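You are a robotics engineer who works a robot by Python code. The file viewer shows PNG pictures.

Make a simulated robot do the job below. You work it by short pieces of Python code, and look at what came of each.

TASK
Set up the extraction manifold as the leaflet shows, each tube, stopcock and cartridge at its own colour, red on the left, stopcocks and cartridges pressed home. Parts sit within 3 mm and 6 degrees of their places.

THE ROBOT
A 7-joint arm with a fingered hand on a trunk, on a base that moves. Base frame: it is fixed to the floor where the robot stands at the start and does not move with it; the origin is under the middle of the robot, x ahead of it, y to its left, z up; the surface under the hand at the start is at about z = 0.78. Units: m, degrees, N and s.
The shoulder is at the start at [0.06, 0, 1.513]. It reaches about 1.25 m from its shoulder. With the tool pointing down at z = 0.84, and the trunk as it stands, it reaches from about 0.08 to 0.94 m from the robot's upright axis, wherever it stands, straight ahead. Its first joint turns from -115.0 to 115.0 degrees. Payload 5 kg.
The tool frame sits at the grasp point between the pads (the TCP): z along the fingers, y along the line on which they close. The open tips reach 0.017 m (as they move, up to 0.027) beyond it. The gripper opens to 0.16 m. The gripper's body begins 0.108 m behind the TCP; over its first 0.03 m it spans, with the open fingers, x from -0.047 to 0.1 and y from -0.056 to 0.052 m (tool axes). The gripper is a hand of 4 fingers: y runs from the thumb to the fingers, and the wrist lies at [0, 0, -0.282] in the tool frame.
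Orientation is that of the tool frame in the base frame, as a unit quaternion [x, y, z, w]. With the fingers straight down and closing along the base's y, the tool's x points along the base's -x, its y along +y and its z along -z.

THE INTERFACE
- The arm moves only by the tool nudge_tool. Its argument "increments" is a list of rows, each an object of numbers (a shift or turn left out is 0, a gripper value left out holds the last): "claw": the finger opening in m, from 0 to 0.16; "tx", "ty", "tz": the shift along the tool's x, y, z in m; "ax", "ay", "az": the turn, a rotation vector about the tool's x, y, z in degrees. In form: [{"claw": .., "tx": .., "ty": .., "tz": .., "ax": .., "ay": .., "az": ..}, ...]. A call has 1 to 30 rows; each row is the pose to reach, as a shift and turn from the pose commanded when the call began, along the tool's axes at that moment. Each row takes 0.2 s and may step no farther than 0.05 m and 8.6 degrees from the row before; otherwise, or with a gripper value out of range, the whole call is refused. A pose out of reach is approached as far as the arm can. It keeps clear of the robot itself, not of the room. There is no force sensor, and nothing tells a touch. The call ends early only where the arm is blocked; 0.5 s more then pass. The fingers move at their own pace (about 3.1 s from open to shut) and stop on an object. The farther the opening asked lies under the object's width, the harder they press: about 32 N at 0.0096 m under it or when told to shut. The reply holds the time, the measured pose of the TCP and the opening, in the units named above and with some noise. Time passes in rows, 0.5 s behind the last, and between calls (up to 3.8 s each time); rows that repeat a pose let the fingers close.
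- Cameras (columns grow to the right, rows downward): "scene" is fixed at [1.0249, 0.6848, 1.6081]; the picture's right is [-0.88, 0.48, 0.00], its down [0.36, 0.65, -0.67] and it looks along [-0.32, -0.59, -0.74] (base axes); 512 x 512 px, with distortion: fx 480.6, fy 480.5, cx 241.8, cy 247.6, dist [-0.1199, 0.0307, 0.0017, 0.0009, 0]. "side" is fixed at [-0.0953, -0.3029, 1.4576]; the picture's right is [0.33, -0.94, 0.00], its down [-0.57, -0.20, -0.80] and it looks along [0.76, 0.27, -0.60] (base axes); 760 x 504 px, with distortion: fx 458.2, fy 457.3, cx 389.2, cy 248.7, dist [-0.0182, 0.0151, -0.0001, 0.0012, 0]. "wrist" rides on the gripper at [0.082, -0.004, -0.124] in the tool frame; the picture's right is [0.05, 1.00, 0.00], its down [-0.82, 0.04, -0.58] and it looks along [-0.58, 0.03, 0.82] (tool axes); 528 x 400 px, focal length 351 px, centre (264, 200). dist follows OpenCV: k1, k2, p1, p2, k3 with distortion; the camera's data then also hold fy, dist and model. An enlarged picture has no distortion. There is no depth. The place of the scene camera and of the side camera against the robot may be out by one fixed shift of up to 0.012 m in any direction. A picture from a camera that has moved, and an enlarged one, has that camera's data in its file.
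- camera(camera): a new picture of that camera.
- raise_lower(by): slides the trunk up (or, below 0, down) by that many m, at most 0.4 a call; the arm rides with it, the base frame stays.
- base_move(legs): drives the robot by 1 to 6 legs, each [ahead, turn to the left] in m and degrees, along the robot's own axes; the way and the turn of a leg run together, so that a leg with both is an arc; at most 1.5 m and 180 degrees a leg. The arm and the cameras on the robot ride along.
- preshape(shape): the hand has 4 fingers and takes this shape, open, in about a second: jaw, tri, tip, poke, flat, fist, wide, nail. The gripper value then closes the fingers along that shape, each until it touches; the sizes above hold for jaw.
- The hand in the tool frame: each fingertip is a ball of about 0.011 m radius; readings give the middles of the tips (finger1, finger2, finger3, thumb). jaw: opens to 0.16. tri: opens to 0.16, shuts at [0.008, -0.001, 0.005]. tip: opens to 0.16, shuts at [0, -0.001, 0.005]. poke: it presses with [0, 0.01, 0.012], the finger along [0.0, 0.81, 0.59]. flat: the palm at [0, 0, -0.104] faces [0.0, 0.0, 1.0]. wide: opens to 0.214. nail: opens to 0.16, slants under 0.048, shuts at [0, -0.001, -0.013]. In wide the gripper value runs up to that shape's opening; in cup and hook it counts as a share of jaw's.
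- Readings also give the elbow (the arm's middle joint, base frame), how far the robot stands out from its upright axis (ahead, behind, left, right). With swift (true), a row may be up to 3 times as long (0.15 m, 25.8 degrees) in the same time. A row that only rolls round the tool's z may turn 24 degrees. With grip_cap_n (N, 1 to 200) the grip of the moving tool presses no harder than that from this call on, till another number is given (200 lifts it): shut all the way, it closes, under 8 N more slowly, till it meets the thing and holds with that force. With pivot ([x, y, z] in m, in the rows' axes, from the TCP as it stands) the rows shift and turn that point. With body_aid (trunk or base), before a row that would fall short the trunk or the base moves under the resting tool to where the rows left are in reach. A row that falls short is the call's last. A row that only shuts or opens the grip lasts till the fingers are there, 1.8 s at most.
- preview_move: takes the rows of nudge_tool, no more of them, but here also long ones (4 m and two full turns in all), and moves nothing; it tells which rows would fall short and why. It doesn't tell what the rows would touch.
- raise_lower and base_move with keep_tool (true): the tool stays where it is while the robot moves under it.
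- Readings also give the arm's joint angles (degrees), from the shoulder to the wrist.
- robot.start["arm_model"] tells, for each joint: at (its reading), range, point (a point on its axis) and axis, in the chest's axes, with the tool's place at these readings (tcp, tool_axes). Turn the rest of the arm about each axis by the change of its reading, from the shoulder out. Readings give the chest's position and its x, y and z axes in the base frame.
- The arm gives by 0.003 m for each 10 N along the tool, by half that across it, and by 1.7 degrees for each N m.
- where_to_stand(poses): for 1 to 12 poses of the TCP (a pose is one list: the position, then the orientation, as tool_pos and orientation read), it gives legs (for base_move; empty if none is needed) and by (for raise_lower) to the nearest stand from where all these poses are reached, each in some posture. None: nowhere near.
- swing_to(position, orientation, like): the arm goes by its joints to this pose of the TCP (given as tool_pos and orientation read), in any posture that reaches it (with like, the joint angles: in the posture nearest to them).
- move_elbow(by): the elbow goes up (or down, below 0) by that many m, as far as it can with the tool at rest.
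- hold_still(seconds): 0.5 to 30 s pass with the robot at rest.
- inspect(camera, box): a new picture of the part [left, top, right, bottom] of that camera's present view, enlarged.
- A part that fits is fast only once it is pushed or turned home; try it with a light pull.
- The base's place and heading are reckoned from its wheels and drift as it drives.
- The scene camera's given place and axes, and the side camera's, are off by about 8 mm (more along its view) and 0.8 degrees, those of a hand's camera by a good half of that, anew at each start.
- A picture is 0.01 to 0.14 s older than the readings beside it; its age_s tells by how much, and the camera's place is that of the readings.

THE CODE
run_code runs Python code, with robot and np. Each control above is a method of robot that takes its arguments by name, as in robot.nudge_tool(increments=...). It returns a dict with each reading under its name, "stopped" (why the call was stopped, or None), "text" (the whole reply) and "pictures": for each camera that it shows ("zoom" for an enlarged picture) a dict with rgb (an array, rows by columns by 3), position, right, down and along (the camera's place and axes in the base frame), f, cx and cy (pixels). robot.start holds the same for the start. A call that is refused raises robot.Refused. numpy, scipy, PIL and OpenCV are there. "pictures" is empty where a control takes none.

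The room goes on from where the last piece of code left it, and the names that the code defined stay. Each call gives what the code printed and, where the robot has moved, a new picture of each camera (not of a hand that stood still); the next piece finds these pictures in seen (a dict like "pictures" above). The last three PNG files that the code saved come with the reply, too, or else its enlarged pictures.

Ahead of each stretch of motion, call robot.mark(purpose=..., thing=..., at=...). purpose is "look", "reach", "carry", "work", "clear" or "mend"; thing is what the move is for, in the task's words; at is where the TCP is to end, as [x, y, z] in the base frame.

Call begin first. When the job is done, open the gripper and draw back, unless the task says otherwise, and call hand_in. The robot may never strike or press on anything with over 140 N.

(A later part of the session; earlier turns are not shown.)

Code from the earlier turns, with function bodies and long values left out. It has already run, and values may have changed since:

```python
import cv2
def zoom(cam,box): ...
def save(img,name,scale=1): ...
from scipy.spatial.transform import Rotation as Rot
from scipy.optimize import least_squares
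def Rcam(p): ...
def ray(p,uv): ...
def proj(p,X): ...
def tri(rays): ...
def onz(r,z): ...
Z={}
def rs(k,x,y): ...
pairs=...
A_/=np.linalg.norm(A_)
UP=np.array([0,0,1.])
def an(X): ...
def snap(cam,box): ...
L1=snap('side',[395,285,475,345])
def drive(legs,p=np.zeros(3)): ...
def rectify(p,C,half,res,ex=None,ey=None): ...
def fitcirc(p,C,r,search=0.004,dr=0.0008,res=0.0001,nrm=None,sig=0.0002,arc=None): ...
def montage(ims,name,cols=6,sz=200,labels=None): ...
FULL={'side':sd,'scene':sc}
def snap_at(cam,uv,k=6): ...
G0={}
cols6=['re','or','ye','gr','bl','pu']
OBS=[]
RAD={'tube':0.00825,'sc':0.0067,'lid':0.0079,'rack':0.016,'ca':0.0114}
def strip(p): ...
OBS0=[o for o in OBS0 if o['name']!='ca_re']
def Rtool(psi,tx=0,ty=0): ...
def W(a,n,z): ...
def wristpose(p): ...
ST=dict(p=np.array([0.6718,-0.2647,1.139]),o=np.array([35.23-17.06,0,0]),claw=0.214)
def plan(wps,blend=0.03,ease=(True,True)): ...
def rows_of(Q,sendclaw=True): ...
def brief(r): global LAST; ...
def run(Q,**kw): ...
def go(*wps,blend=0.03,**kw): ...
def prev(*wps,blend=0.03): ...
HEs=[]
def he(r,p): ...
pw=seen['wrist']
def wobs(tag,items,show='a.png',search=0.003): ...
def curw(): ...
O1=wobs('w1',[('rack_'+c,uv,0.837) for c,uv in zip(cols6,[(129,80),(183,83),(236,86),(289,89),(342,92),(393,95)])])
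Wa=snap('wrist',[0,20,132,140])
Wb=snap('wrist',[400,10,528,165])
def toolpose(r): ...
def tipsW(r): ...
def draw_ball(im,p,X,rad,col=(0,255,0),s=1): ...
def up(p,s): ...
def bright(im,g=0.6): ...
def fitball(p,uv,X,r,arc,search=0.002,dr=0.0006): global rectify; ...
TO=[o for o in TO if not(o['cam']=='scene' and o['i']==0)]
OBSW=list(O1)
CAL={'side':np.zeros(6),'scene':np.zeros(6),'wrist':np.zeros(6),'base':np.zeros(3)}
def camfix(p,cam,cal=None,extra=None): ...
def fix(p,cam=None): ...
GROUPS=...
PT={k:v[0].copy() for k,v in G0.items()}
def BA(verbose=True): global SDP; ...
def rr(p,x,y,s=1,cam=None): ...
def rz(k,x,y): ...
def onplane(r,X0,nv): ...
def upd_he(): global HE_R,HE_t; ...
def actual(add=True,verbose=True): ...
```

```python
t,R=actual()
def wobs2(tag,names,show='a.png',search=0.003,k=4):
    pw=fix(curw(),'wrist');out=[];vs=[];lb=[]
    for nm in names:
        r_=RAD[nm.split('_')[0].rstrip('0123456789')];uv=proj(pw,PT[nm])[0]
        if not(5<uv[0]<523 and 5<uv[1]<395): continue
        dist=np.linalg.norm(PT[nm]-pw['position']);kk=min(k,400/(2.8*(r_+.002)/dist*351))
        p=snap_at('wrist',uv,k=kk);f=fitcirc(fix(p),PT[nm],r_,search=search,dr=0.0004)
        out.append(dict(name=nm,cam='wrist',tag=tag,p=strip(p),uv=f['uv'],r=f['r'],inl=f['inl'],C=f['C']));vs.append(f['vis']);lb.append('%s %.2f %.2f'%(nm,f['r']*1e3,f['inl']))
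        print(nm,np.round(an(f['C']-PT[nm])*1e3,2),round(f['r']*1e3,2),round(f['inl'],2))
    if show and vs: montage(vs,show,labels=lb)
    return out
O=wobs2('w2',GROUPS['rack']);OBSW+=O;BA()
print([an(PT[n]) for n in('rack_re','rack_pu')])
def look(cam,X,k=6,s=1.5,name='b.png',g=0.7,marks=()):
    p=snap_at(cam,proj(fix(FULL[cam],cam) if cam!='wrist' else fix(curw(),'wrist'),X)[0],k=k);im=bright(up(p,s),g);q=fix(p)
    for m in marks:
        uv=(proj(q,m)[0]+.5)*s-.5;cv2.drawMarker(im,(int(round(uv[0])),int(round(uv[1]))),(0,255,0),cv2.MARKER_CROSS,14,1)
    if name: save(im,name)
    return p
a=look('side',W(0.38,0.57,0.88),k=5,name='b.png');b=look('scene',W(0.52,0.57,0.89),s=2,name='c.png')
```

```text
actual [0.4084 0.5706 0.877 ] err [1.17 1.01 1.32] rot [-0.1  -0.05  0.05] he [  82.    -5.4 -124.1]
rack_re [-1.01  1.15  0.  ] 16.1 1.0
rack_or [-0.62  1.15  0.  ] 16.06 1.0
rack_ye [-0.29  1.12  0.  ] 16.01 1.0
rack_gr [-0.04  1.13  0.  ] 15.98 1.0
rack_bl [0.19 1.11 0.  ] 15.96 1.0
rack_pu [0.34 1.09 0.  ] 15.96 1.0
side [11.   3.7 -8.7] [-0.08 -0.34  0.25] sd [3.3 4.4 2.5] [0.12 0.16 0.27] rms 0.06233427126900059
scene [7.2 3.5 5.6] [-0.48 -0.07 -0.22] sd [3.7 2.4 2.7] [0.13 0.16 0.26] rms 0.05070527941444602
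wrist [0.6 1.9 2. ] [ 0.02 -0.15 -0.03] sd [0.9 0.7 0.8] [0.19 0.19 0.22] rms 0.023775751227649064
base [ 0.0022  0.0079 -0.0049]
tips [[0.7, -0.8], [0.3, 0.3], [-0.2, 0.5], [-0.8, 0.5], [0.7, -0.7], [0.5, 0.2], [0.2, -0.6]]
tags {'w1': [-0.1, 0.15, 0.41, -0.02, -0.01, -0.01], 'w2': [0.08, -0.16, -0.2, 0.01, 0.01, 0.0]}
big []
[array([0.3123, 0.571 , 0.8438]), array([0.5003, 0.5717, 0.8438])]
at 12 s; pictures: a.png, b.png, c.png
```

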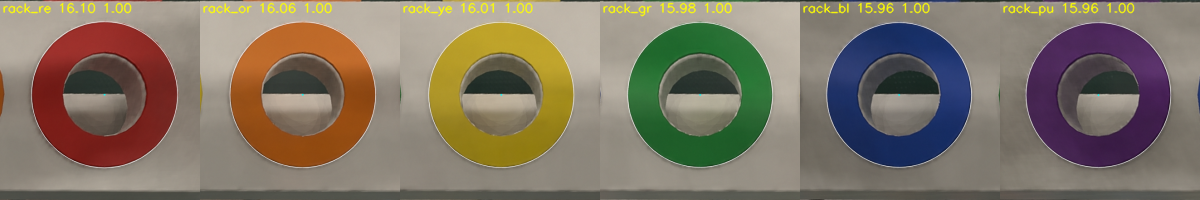

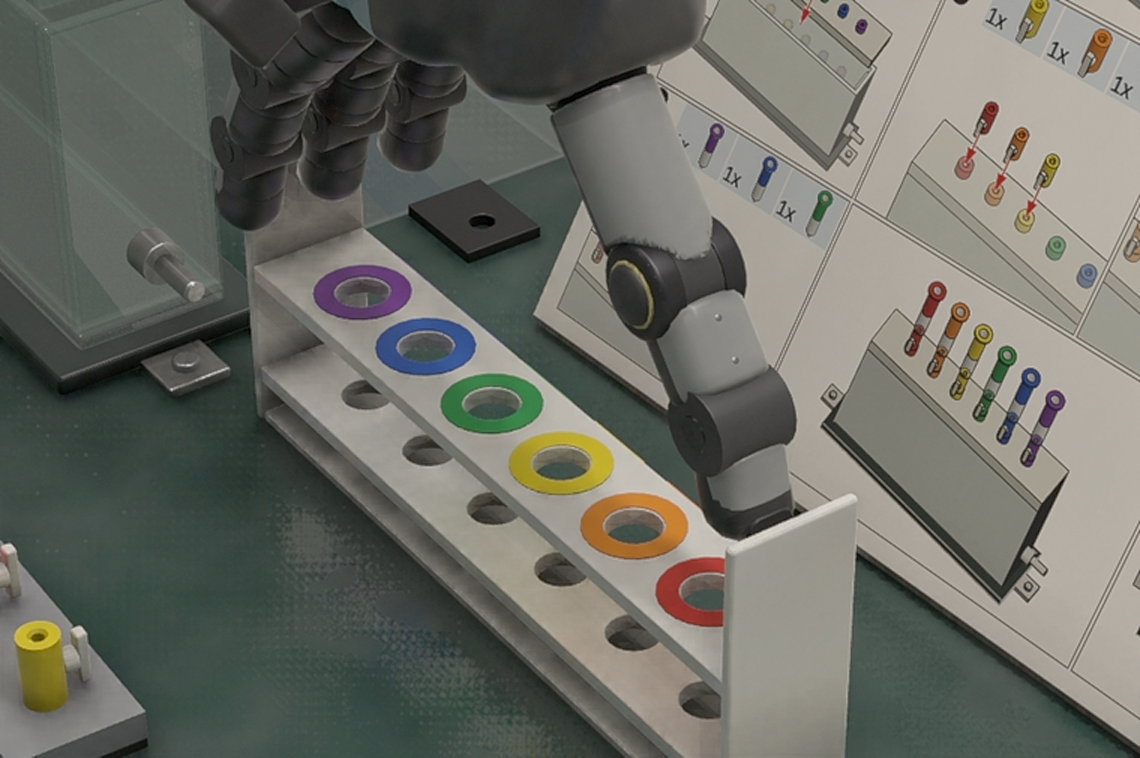

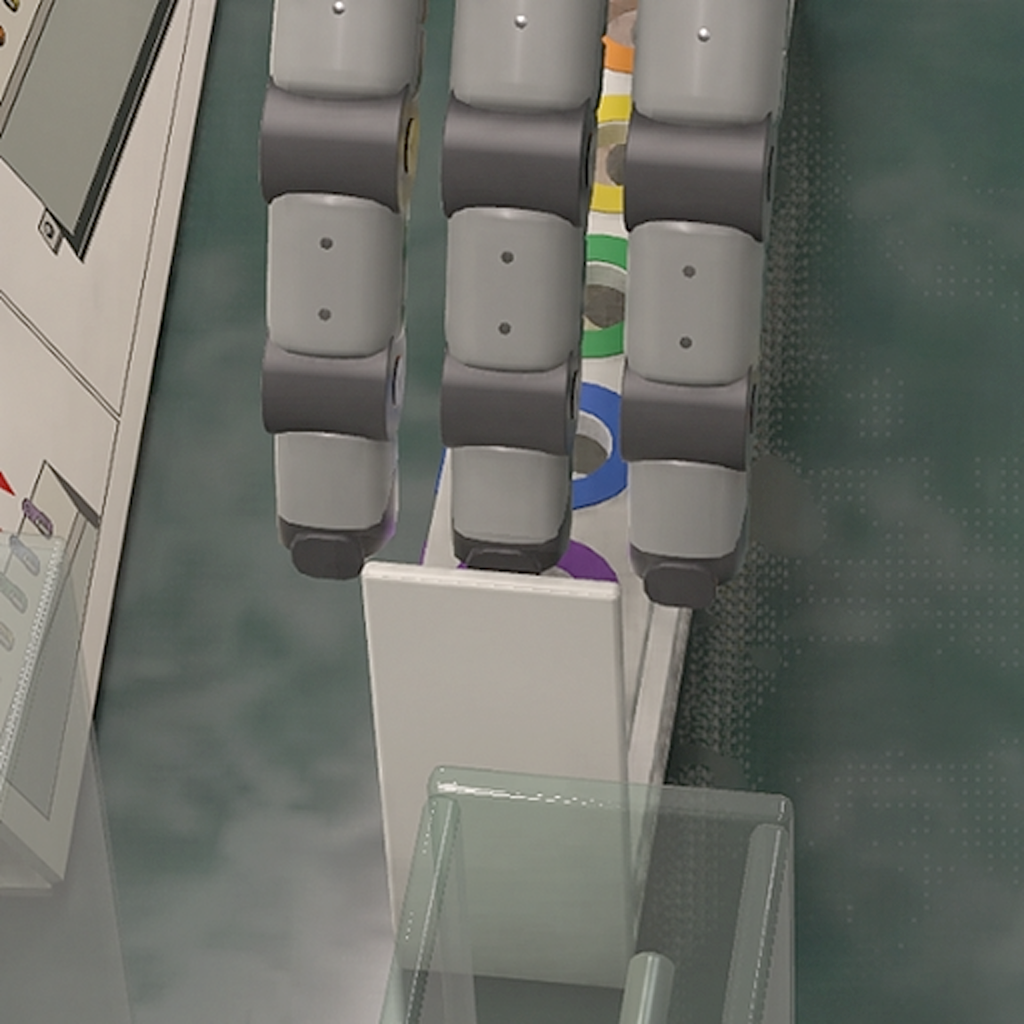

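```python
robot.mark(purpose='reach',thing='rack',at=W(0.4075,0.5708,0.8755).tolist())
q=np.r_[W(0.4065,0.5699,0.8747),ST['o'],0.214]
run([np.r_[q[:6],0.205],q,q,q])
```

```text
t 13.3 stop None an [0.4087 0.5709 0.8741] err mm [ 2.2  1.  -0.6] rot err [-0.01  0.36  0.  ] w 0.2129 J [13.9, 74.2, 3.6, 123.3, 10.4, -17.9, -94.4] chest z 1.5143
  tips [[0.03, 0.1165, -0.0108], [-0.0003, 0.1166, -0.0098], [-0.0306, 0.1171, -0.0122], [0.0006, -0.1181, -0.0156]]
at 13 s; pictures: scene, wrist, side
```

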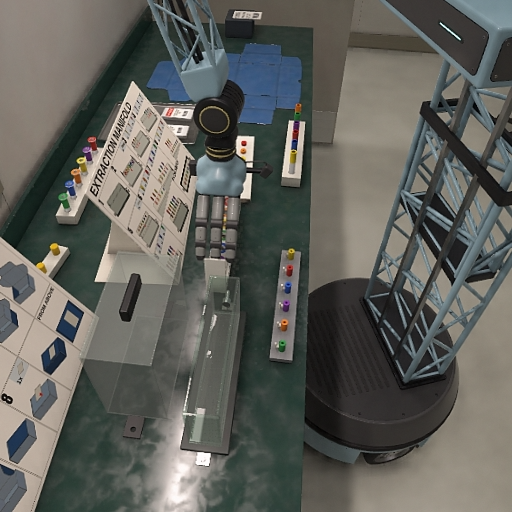

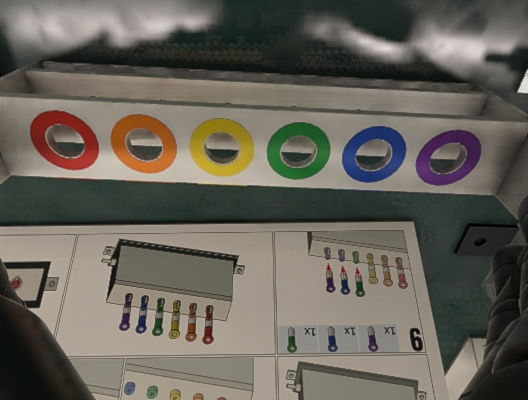

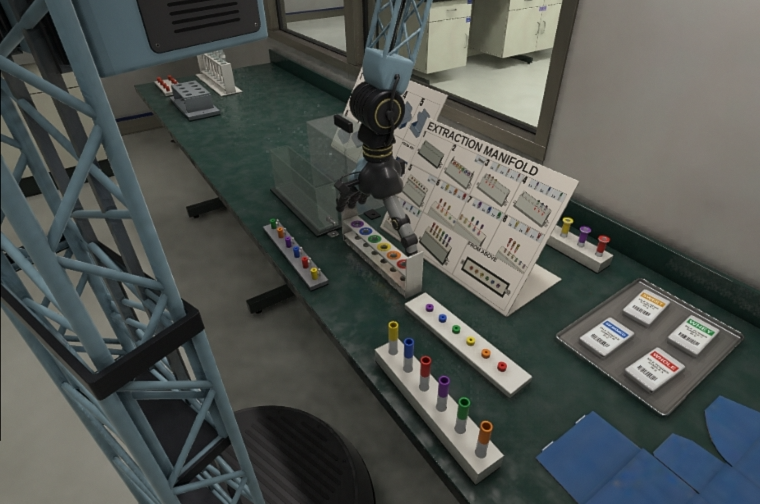

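```python
t,R=actual()
O=wobs2('w3',GROUPS['rack'],show=None)
a=look('side',W(0.29,0.57,0.885),k=10,s=1.3,name='b.png');b=look('scene',W(0.53,0.57,0.89),k=10,s=2,name='c.png')
```

```text
actual [0.4078 0.5717 0.875 ] err [1.3  1.79 0.26] rot [ 0.01  0.3  -0.1 ] he [  80.6   -5.3 -124.6]
rack_re [-0.37  0.71  0.  ] 15.86 1.0
rack_or [-0.39  0.85  0.  ] 15.83 1.0
rack_ye [-0.43  0.97  0.  ] 15.79 1.0
rack_gr [-0.47  1.11  0.  ] 15.77 1.0
rack_bl [-0.5   1.23  0.  ] 15.77 1.0
rack_pu [-0.55  1.36  0.  ] 15.78 1.0
at 13 s; pictures: b.png, c.png
```

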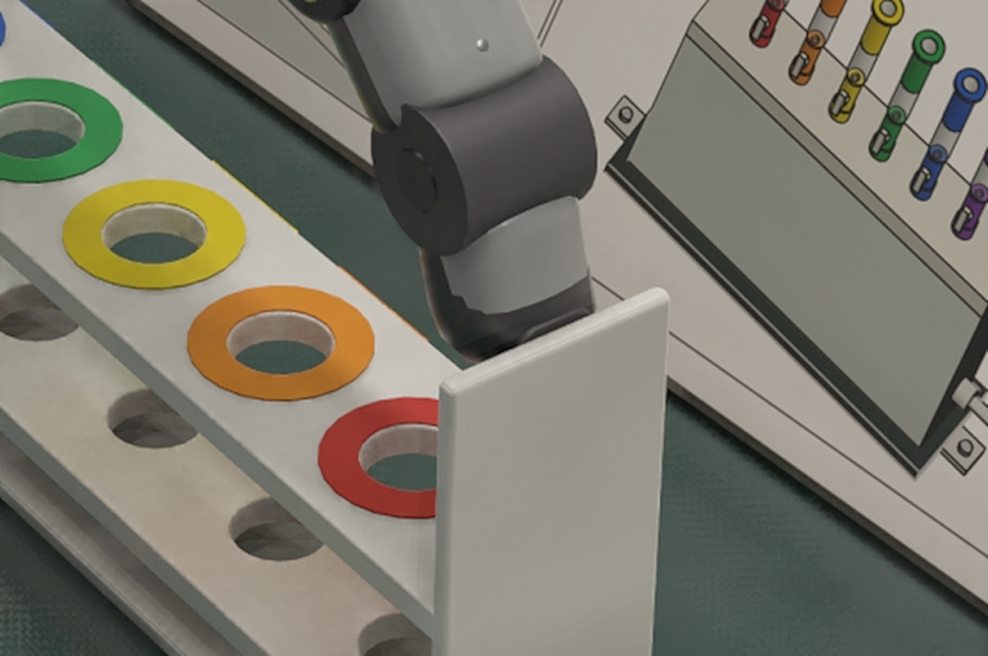

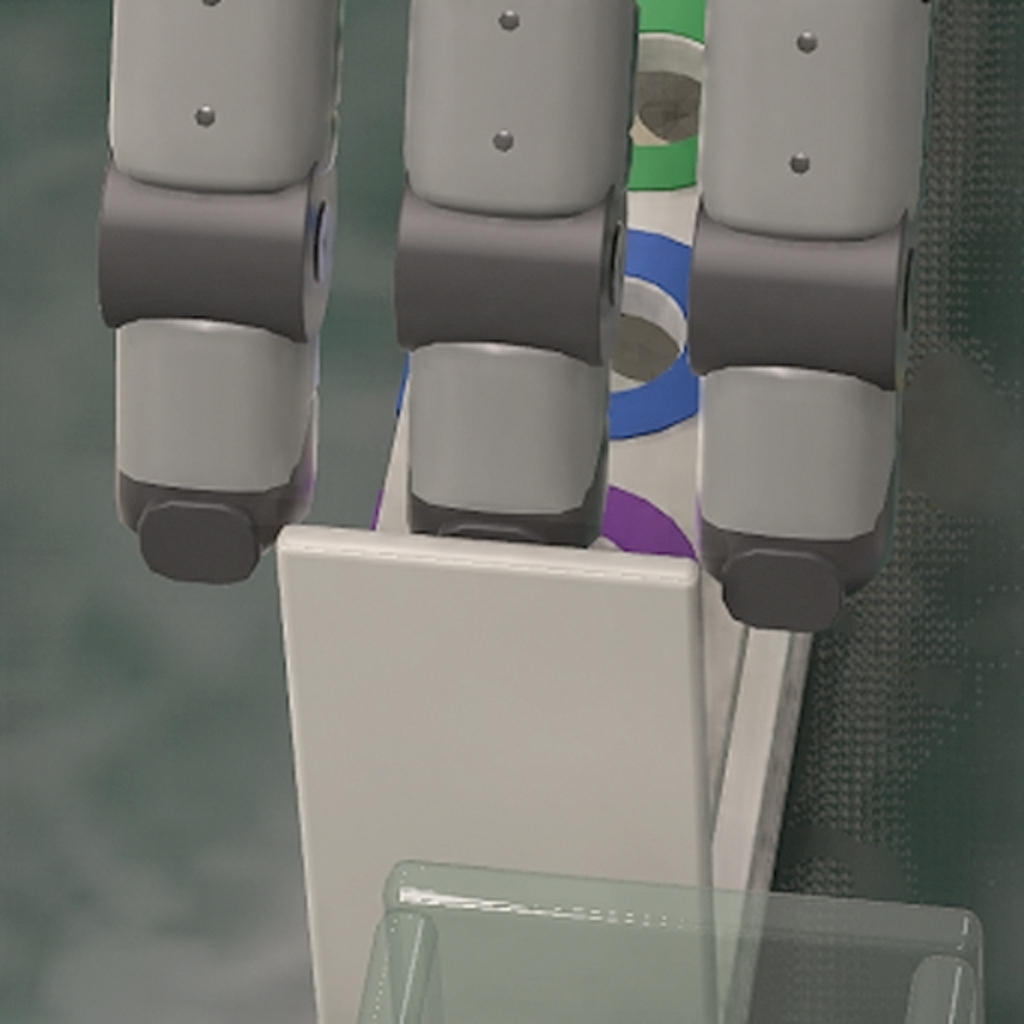

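```python
robot.mark(purpose='carry',thing='rack',at=W(0.733,0.5425,0.917).tolist())
go(dict(p=ST['p']+0.010*UP,v=0.004))
```

```text
t 14.7 stop None an [0.4062 0.57   0.8844] err mm [-0.3  0.1 -0.3] rot err [-0.11  0.03  0.15] w 0.2115 J [13.6, 73.0, 3.3, 124.4, 10.5, -17.7, -94.2] chest z 1.5143
  tips [[0.03, 0.1165, -0.0108], [-0.0003, 0.1166, -0.0098], [-0.0306, 0.1171, -0.0122], [0.0006, -0.1181, -0.0156]]
at 15 s; pictures: scene, wrist, side
```

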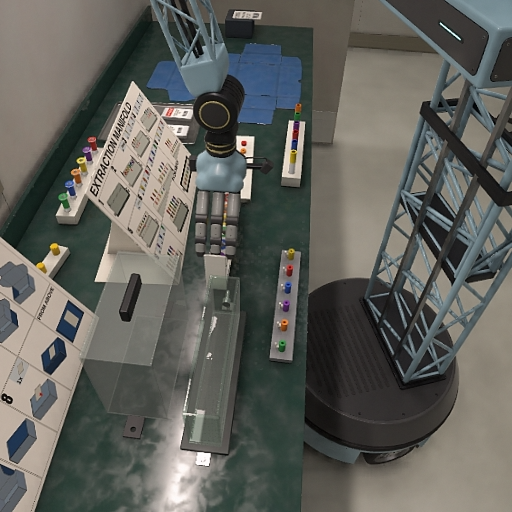

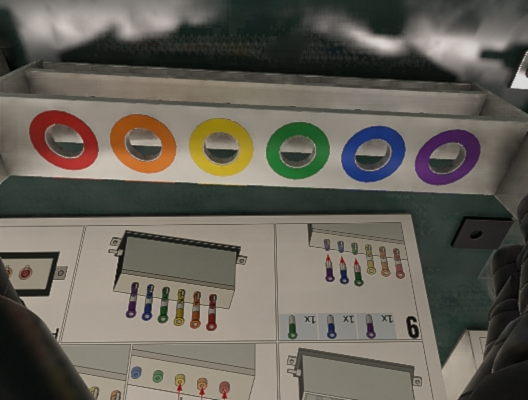

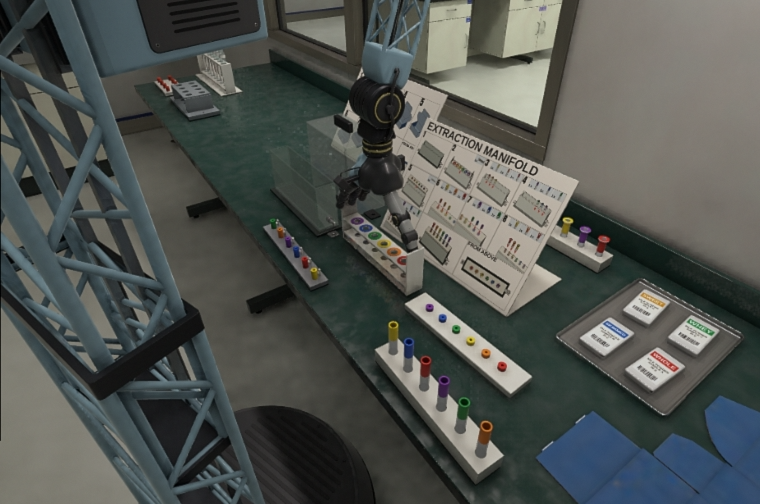

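```python
def toolcam(p):
    "camera dict in the tool frame, with the calibrated mount"
    c=CAL['wrist'];R=HE_R@Rot.from_rotvec(c[3:]).as_matrix();q=dict(p);q.update(position=HE_t+HE_R@c[:3],right=R[:,0],down=R[:,1],along=R[:,2]);return q
def rack_in_tool(O):
    rays=[ray(toolcam(o['p']),o['uv']) for o in O]
    def res(v):
        d=np.array([v[3],1,v[4]]);d/=np.linalg.norm(d)
        return np.concatenate([np.cross(v[:3]+d*(i-2.5)*0.038-o,dd) for i,(o,dd) in enumerate(rays)])
    return least_squares(res,[0,0,0.03,0,0],x_scale=1e-3).x
O3=O;print(rack_in_tool(O3))
t,R=actual()
for c in cols6: PT['rack1_'+c]=PT['rack_'+c]+0.01*UP
O=wobs2('x',['rack1_'+c for c in cols6],show=None);print(rack_in_tool(O))
wps=[dict(p=W(0.4065,0.565,0.96),v=0.025),dict(p=W(0.45,0.48,1.035),o=[-45,0,0],v=0.035),dict(p=W(0.62,0.45,1.04),o=[-150,0,0],v=0.035),dict(p=W(0.731,0.5425,1.025),o=[-180.3,0,0],v=0.03)]
prev(*wps,blend=0.05)
```

```text
[-0.0016 -0.0019  0.0329 -0.0021  0.0085]
actual [0.4072 0.5705 0.8844] err [ 0.71  0.62 -0.27] rot [-0.07 -0.04  0.08] he [  80.6   -3.1 -123.9]
rack1_re [-1.31 -0.    0.  ] 15.89 0.96
rack1_or [-1.22 -0.11  0.  ] 15.83 0.99
rack1_ye [-1.31 -0.25  0.  ] 15.75 1.0
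rack1_gr [-1.51 -0.37  0.  ] 15.69 1.0
rack1_bl [-1.83 -0.49  0.  ] 15.64 1.0
rack1_pu [-2.3  -0.61  0.  ] 15.62 1.0
[-0.0017 -0.0021  0.0331 -0.0022  0.0098]
26 rows: every row is in reach
fingertips at the last pose, as now bent (base frame): [[0.822, 0.171, 1.036], [0.798, 0.189, 1.035], [0.773, 0.206, 1.036], [0.935, 0.38, 1.04]]
at 15 s; pictures: scene, wrist, side, 166_zoom.png, 167_zoom.png, 168_zoom.png
```

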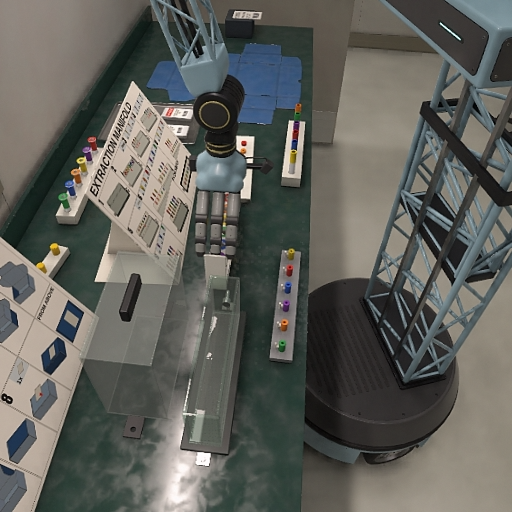

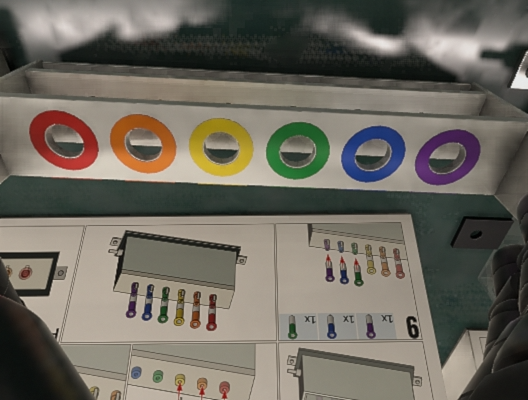

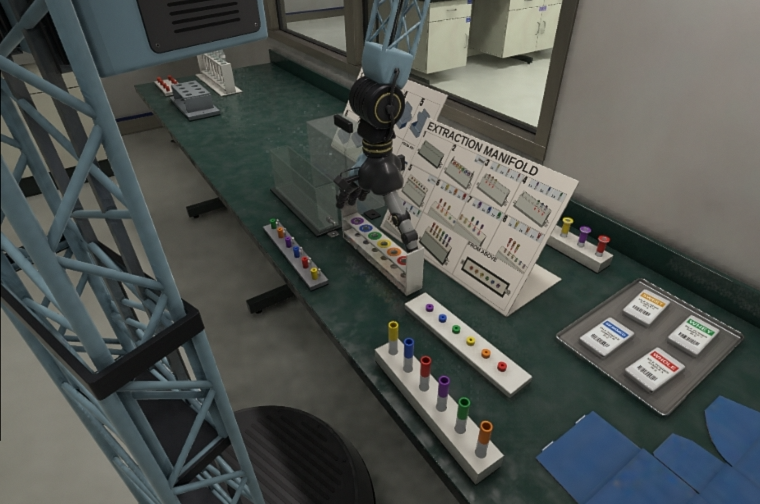

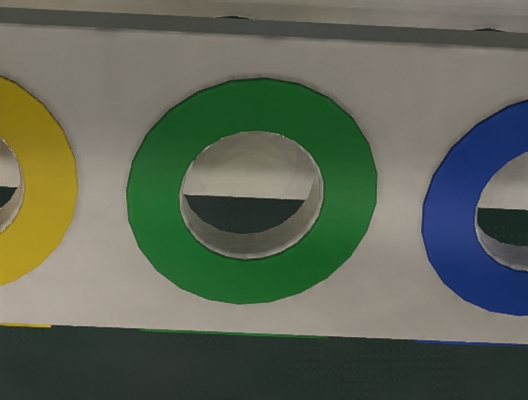

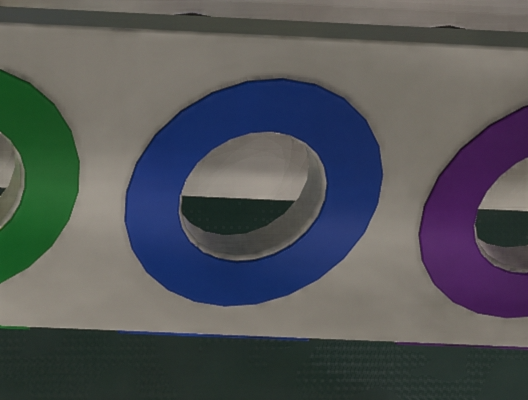

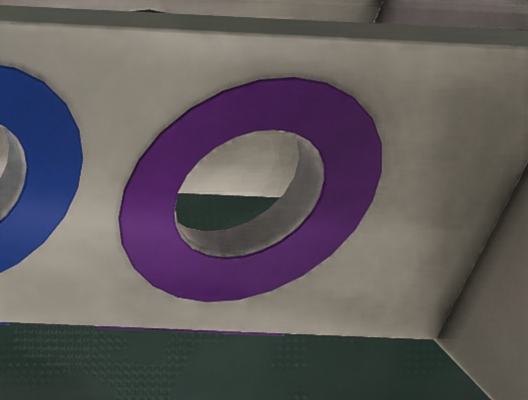

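```python
r=go(*wps,blend=0.05)
```

```text
t 20.6 stop None an [0.7323 0.5429 1.0248] err mm [ 1.3  0.4 -0.2] rot err [-0.14 -0.07  0.15] w 0.2043 J [16.0, 76.1, 51.8, 118.5, 84.3, -50.2, 28.0] chest z 1.5117
  tips [[0.03, 0.1165, -0.0108], [-0.0003, 0.1171, -0.0074], [-0.0306, 0.1171, -0.0122], [-0.0009, -0.1169, -0.0141]]
at 21 s; pictures: scene, wrist, side
```

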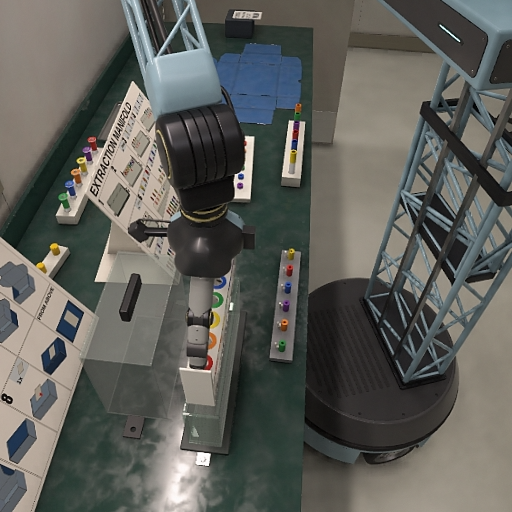

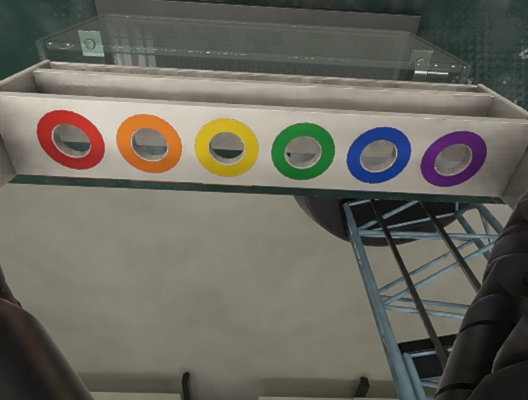

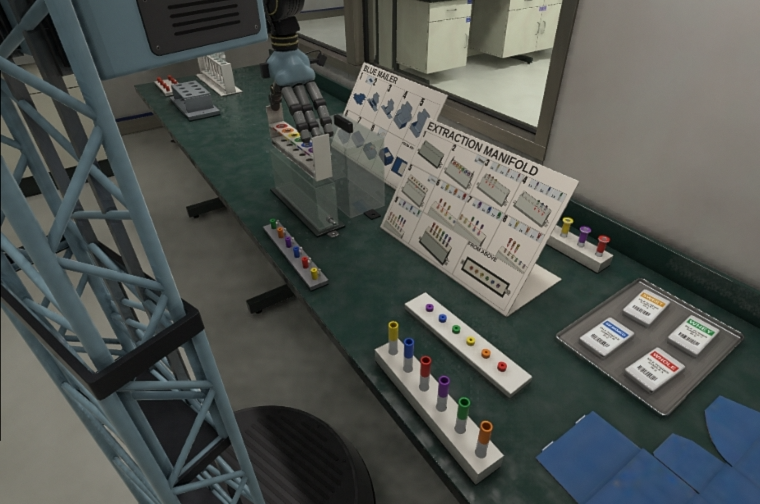

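```python
t,R=actual()
for i,c in enumerate(cols6): PT['rack1_'+c]=t+R@np.array([-0.0017,-0.0+(i-2.5)*0.038,0.035])
O=wobs2('x',['rack1_'+c for c in cols6],show=None,search=0.005);print(rack_in_tool(O))
a=look('side',W(0.68,0.54,0.97),k=5.5,s=1.6,name='a.png');b=look('scene',W(0.86,0.54,0.96),k=5,s=2,name='b.png')
c=snap('wrist',[20,0,528,130]);save(bright(c['rgb'],.7),'c.png',2.2)
```

```text
actual [0.7328 0.5431 1.0258] err [1.83 0.59 0.76] rot [-0.03 -0.1   0.09] he [  81.8   -5.  -124.7]
rack1_re [ 0.39 -0.76  0.  ] 16.14 1.0
rack1_or [ 0.09 -0.89  0.  ] 16.16 0.99
rack1_ye [-0.55 -1.01  0.  ] 16.13 1.0
rack1_gr [-0.43 -1.16  0.  ] 16.17 1.0
rack1_bl [-2.36 -1.55  0.  ] 16.27 0.99
rack1_pu [-1.97 -1.55  0.  ] 16.3 0.94
[-0.0017  0.0006  0.0328 -0.0023 -0.0042]
at 27 s; pictures: a.png, b.png, c.png
```

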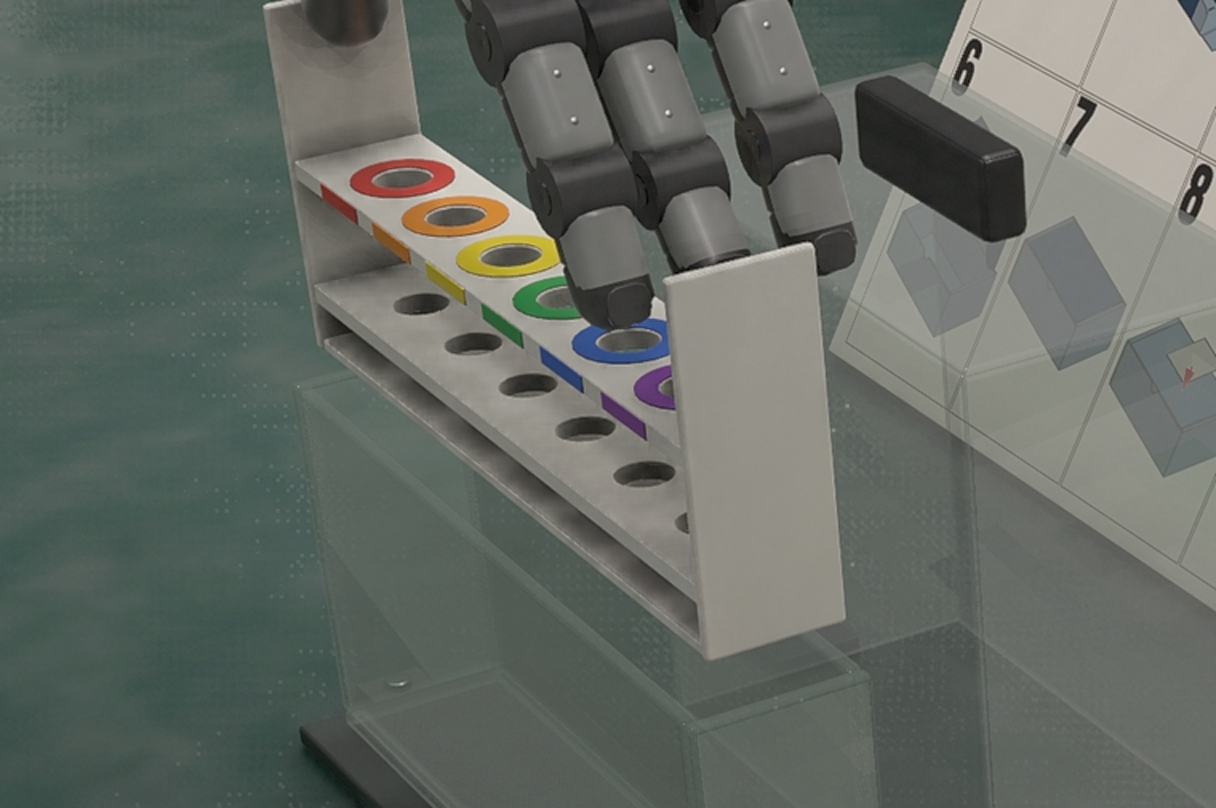

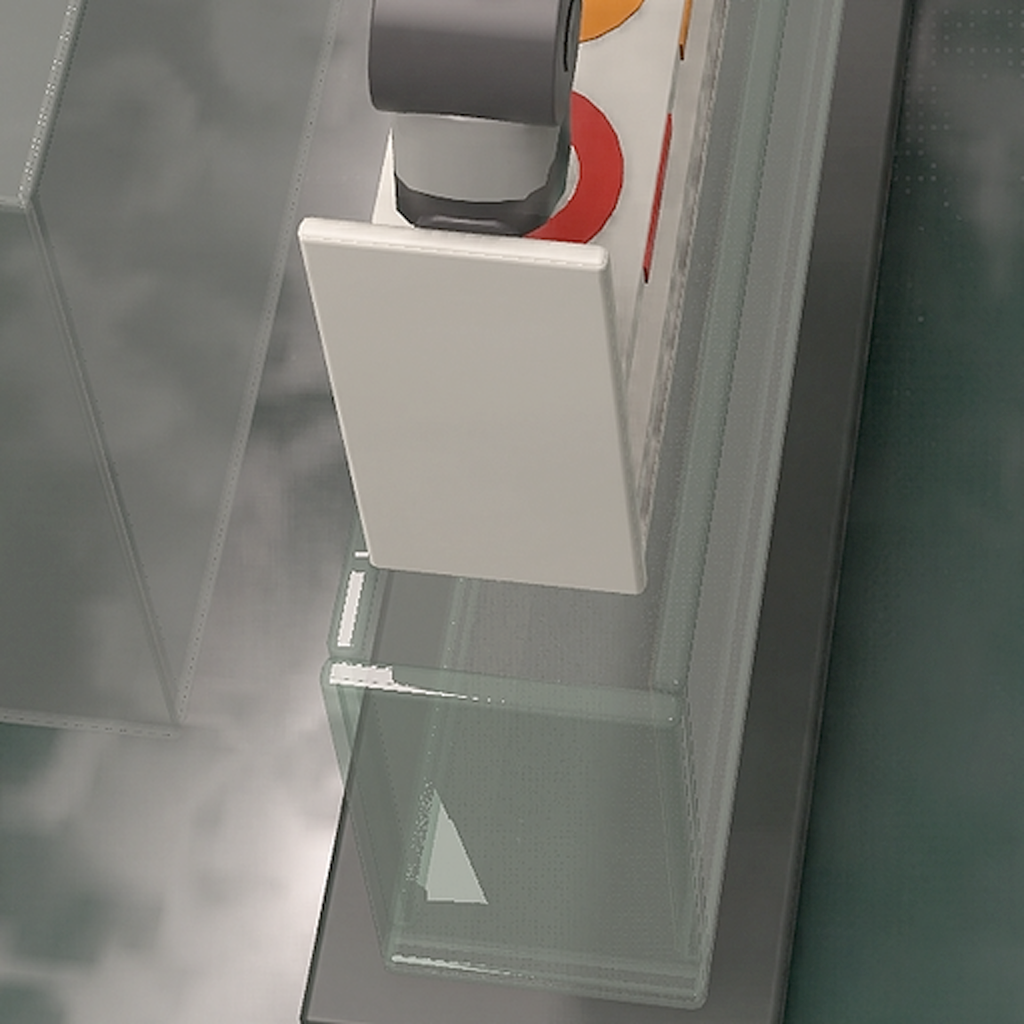

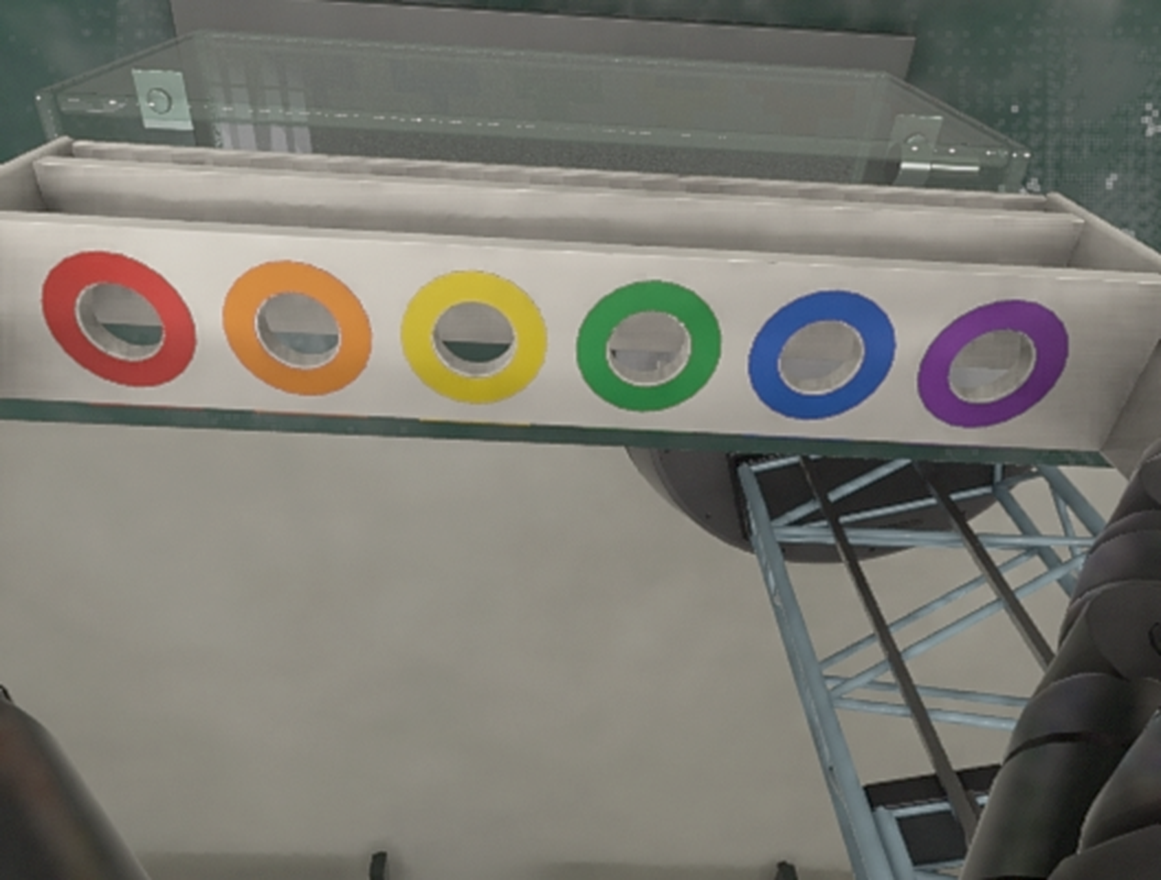

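```python
def rack_single(p):
    q=toolcam(p);O=[]
    for i in range(6):
        im=p['rgb'].astype(float);uv=proj(q,np.array([-0.0017,0.0005+(i-2.5)*0.038,0.0328]))[0]
        pw_=fix(p,'wrist');t,R=wristpose(p);f=fitcirc(pw_,t+R@np.array([-0.0017,0.0005+(i-2.5)*0.038,0.0328]),0.016,search=0.004,dr=0.0004,sig=0.0004)
        O.append(dict(p=p,uv=f['uv']))
    return rack_in_tool(O)
ps=[robot.camera(camera='wrist') for i in range(4)]
for r_ in ps: print(r_['text'],r_['pictures']['wrist']['position'],rack_single(r_['pictures']['wrist']))
print(rack_single(seen['wrist']))
```

```text
taken [0.9353 0.242  1.1497] [-0.0018  0.0007  0.0334 -0.0015 -0.0067]
taken [0.9353 0.242  1.1497] [-0.0018  0.0008  0.0333 -0.0015 -0.0072]
taken [0.9353 0.242  1.1497] [-0.0018  0.0008  0.0333 -0.0016 -0.0066]
taken [0.9353 0.242  1.1497] [-0.0018  0.0006  0.0333 -0.0016 -0.0054]
[-0.0017  0.0003  0.0331 -0.0015 -0.0036]
at 29 s; pictures: none, as the robot has not moved
```

```python
X,e=tri([rr(a,318,342,1.6),rr(b,644,594,2)]);print('rack LF bottom',an(X),e)
X2,e=tri([rr(a,263,6,1.6),rr(b,608,268,2)]);print('rack LF top',an(X2),e)
Xt,e=tri([rr(a,295,388,1.6),rr(b,684,726,2)]);print('tank LF',an(Xt),e)
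zb=X[2];zt=Xt[2]
for nm,p,uv,s,z in [('rack LB',b,(369,568),2,zb),('rack RF',a,(709,659),1.6,zb),('rack RB',a,(845,620),1.6,zb),('rack RF top',a,(671,282),1.6,X2[2]),('rack RB top',a,(813,247),1.6,X2[2]),('rack LB top',b,(298,238),2,X2[2]),
   ('tank LB',b,(322,685),2,zt),('tank LB in',b,(364,661),2,zt),('tank LF in',b,(655,693),2,zt),('tank RF',a,(692,727),1.6,zt),('tank RB',a,(868,675),1.6,zt),('tank RB in',a,(838,669),1.6,zt),
   ('w LB',c,(36,93),2.2,zt),('w RB',c,(1031,152),2.2,zt),('w rackLB',c,(63,137),2.2,zb),('w rackRB',c,(1057,194),2.2,zb)]:
    print(nm,an(onz(rr(p,*uv,s),z)))
print('cF',[an(onz(rz('cF',*uv),zt)) for uv in [(301,296),(661,327),(329,333),(621,356)]])
print('cE',[an(onz(rz('cE',*uv),zt)) for uv in [(219,352),(648,402),(262,325),(617,364)]])
```

```text
rack LF bottom [0.8585 0.5227 0.9295] [np.float64(0.00050115686215998), np.float64(0.0005011568621598014)]
rack LF top [0.8596 0.5225 1.0364] [np.float64(0.0005238658004637741), np.float64(0.0005238658004634989)]
tank LF [0.8706 0.5162 0.9108] [np.float64(0.0013537419273018506), np.float64(0.0013537419273018398)]
rack LB [0.8591 0.5654 0.9295]
rack RF [0.601  0.5251 0.9295]
rack RB [0.5997 0.5668 0.9295]
rack RF top [0.605  0.527  1.0364]
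rack RB top [0.6043 0.5684 1.0364]
rack LB top [0.8598 0.5654 1.0364]
tank LB [0.8706 0.5724 0.9108]
tank LB in [0.8661 0.5666 0.9108]
tank LF in [0.8663 0.5202 0.9108]
tank RF [0.6008 0.5178 0.9108]
tank RB [0.5992 0.5724 0.9108]
tank RB in [0.6071 0.5673 0.9108]
w LB [0.8782 0.5697 0.9108]
w RB [0.5984 0.5673 0.9108]
w rackLB [0.8635 0.5633 0.9295]
w rackRB [0.5979 0.561  0.9295]
cF [array([0.5933, 0.5716, 0.9108]), array([0.5936, 0.5145, 0.9108]), array([0.6002, 0.5661, 0.9108]), array([0.6   , 0.5201, 0.9108])]
cE [array([0.8703, 0.5729, 0.9108]), array([0.871 , 0.5159, 0.9108]), array([0.8661, 0.568 , 0.9108]), array([0.8664, 0.5206, 0.9108])]
at 29 s; pictures: none, as the robot has not moved
```

```python
c1=snap('wrist',[25,15,113,81]);c2=snap('wrist',[420,45,508,111])
save(bright(c1['rgb'],.6),'a.png',2);save(bright(c2['rgb'],.6),'b.png',2)
```

```text
at 31 s; pictures: a.png, b.png
```

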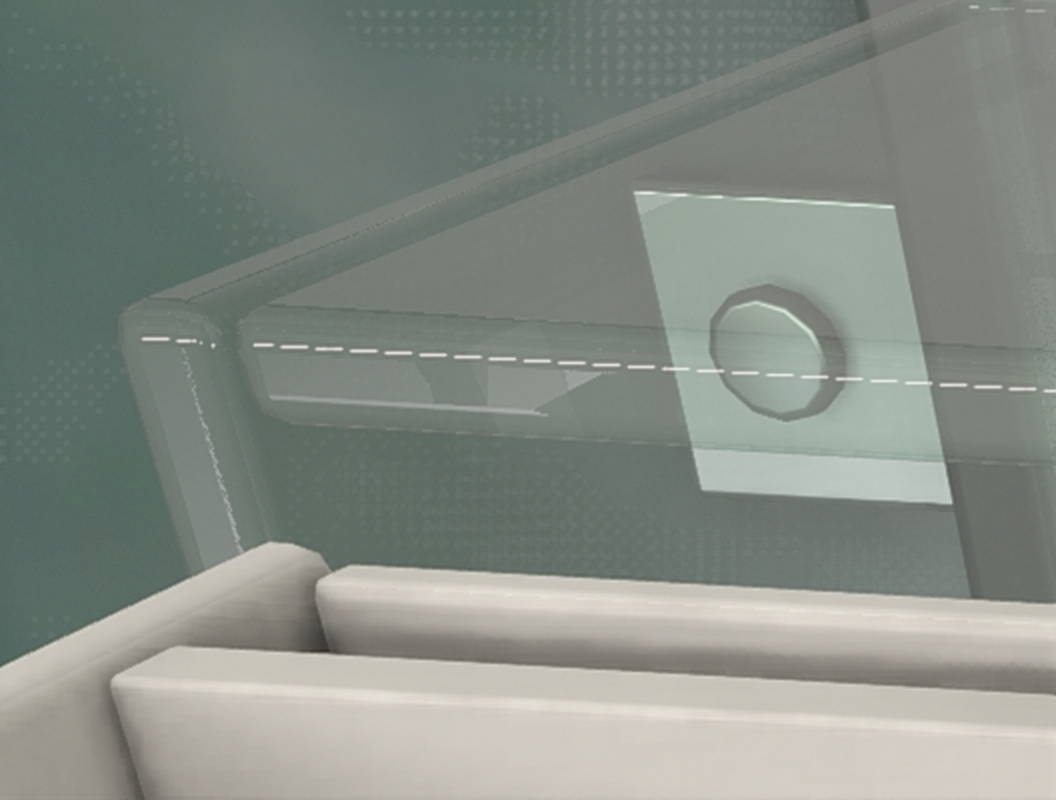

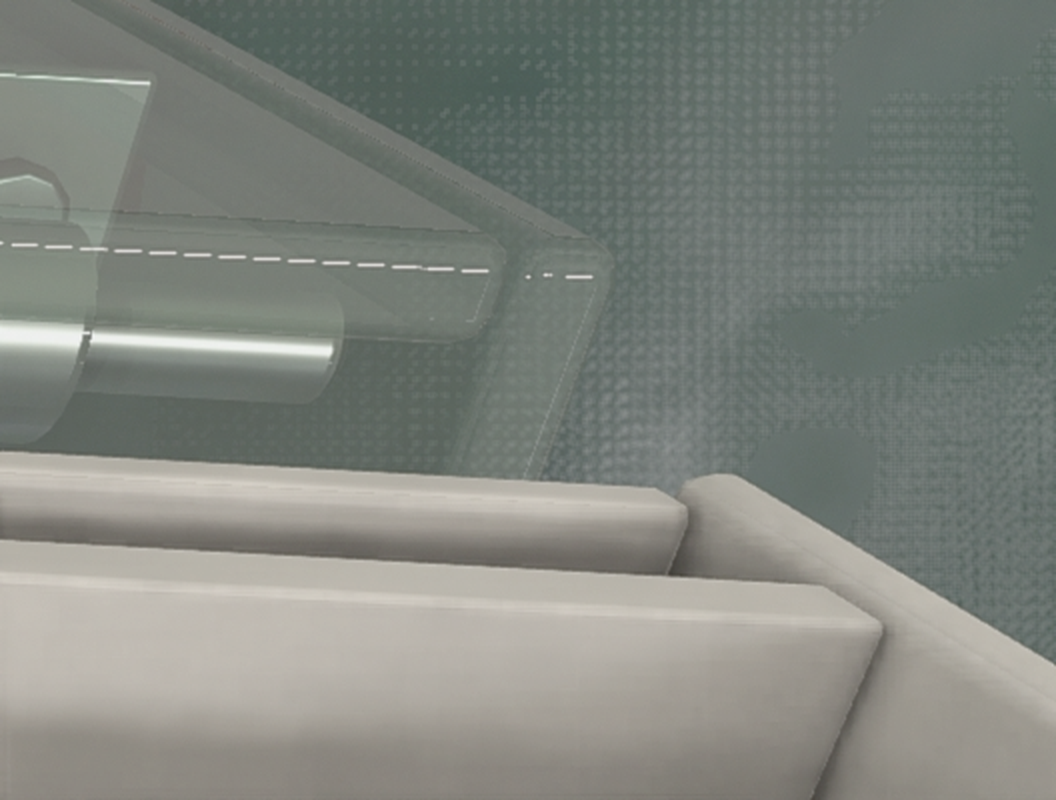

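```python
for z in(0.911,0.913):
    l=an(onz(rr(c1,178,341,2),z));r_=an(onz(rr(c2,560,275,2),z));print(z,'tank wall mid',l,r_,(l+r_)/2,l[0]-r_[0])
    l=an(onz(rr(c1,118,312,2),z));r_=an(onz(rr(c2,615,250,2),z));print(z,'tank outer',l,r_,(l+r_)/2,l[0]-r_[0])
for z in(0.9315,0.9335):
    l=an(onz(rr(c1,268,540,2),z));r_=an(onz(rr(c2,740,473,2),z));print(z,'rack outer',l,r_,(l+r_)/2,l[0]-r_[0])
l=an(onz(rr(c1,316,590,2),0.9355));r_=an(onz(rr(c2,688,515,2),0.9355));print('shelf',l,r_,(l+r_)/2,l[0]-r_[0])
```

```text
0.911 tank wall mid [0.8758 0.5683 0.911 ] [0.6008 0.5663 0.911 ] [0.7383 0.5673 0.911 ] 0.2750540942411228
0.911 tank outer [0.8785 0.5696 0.911 ] [0.5983 0.5678 0.911 ] [0.7384 0.5687 0.911 ] 0.2802383224532481
0.913 tank wall mid [0.8747 0.5687 0.913 ] [0.6019 0.5668 0.913 ] [0.7383 0.5678 0.913 ] 0.2727448433873685
0.913 tank outer [0.8773 0.57   0.913 ] [0.5994 0.5682 0.913 ] [0.7384 0.5691 0.913 ] 0.2778855467668312
0.9315 rack outer [0.8623 0.5638 0.9315] [0.5995 0.5619 0.9315] [0.7309 0.5628 0.9315] 0.26284180994846196
0.9335 rack outer [0.8612 0.5643 0.9335] [0.6007 0.5624 0.9335] [0.731  0.5634 0.9335] 0.260427308568538
shelf [0.8584 0.5626 0.9355] [0.6038 0.5608 0.9355] [0.7311 0.5617 0.9355] 0.2546147195059787
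at 31 s; pictures: none, as the robot has not moved
```

```python
robot.mark(purpose='carry',thing='rack',at=W(0.739,0.5425,0.917).tolist())
go(dict(p=ST['p']+W(0.0065,0.0003,-0.014),v=0.007))
c1=snap('wrist',[15,25,103,91]);c2=snap('wrist',[425,52,513,118])
save(np.hstack([bright(c1['rgb'],.6),bright(c2['rgb'],.6)]),'a.png',1.3)
b=look('scene',W(0.86,0.54,0.925),k=6,s=1.6,name='b.png')
```

```text
t 32.9 stop None an [0.7379 0.5445 1.0106] err mm [ 0.4  1.7 -0.4] rot err [0.   0.   0.15] w 0.2041 J [15.0, 77.4, 51.1, 117.1, 83.7, -49.9, 28.2] chest z 1.5117
  tips [[0.03, 0.1165, -0.0108], [0.0001, 0.1181, -0.0095], [-0.0306, 0.1171, -0.0122], [0.0001, -0.1159, -0.0129]]
at 34 s; pictures: scene, wrist, side, a.png, b.png
```

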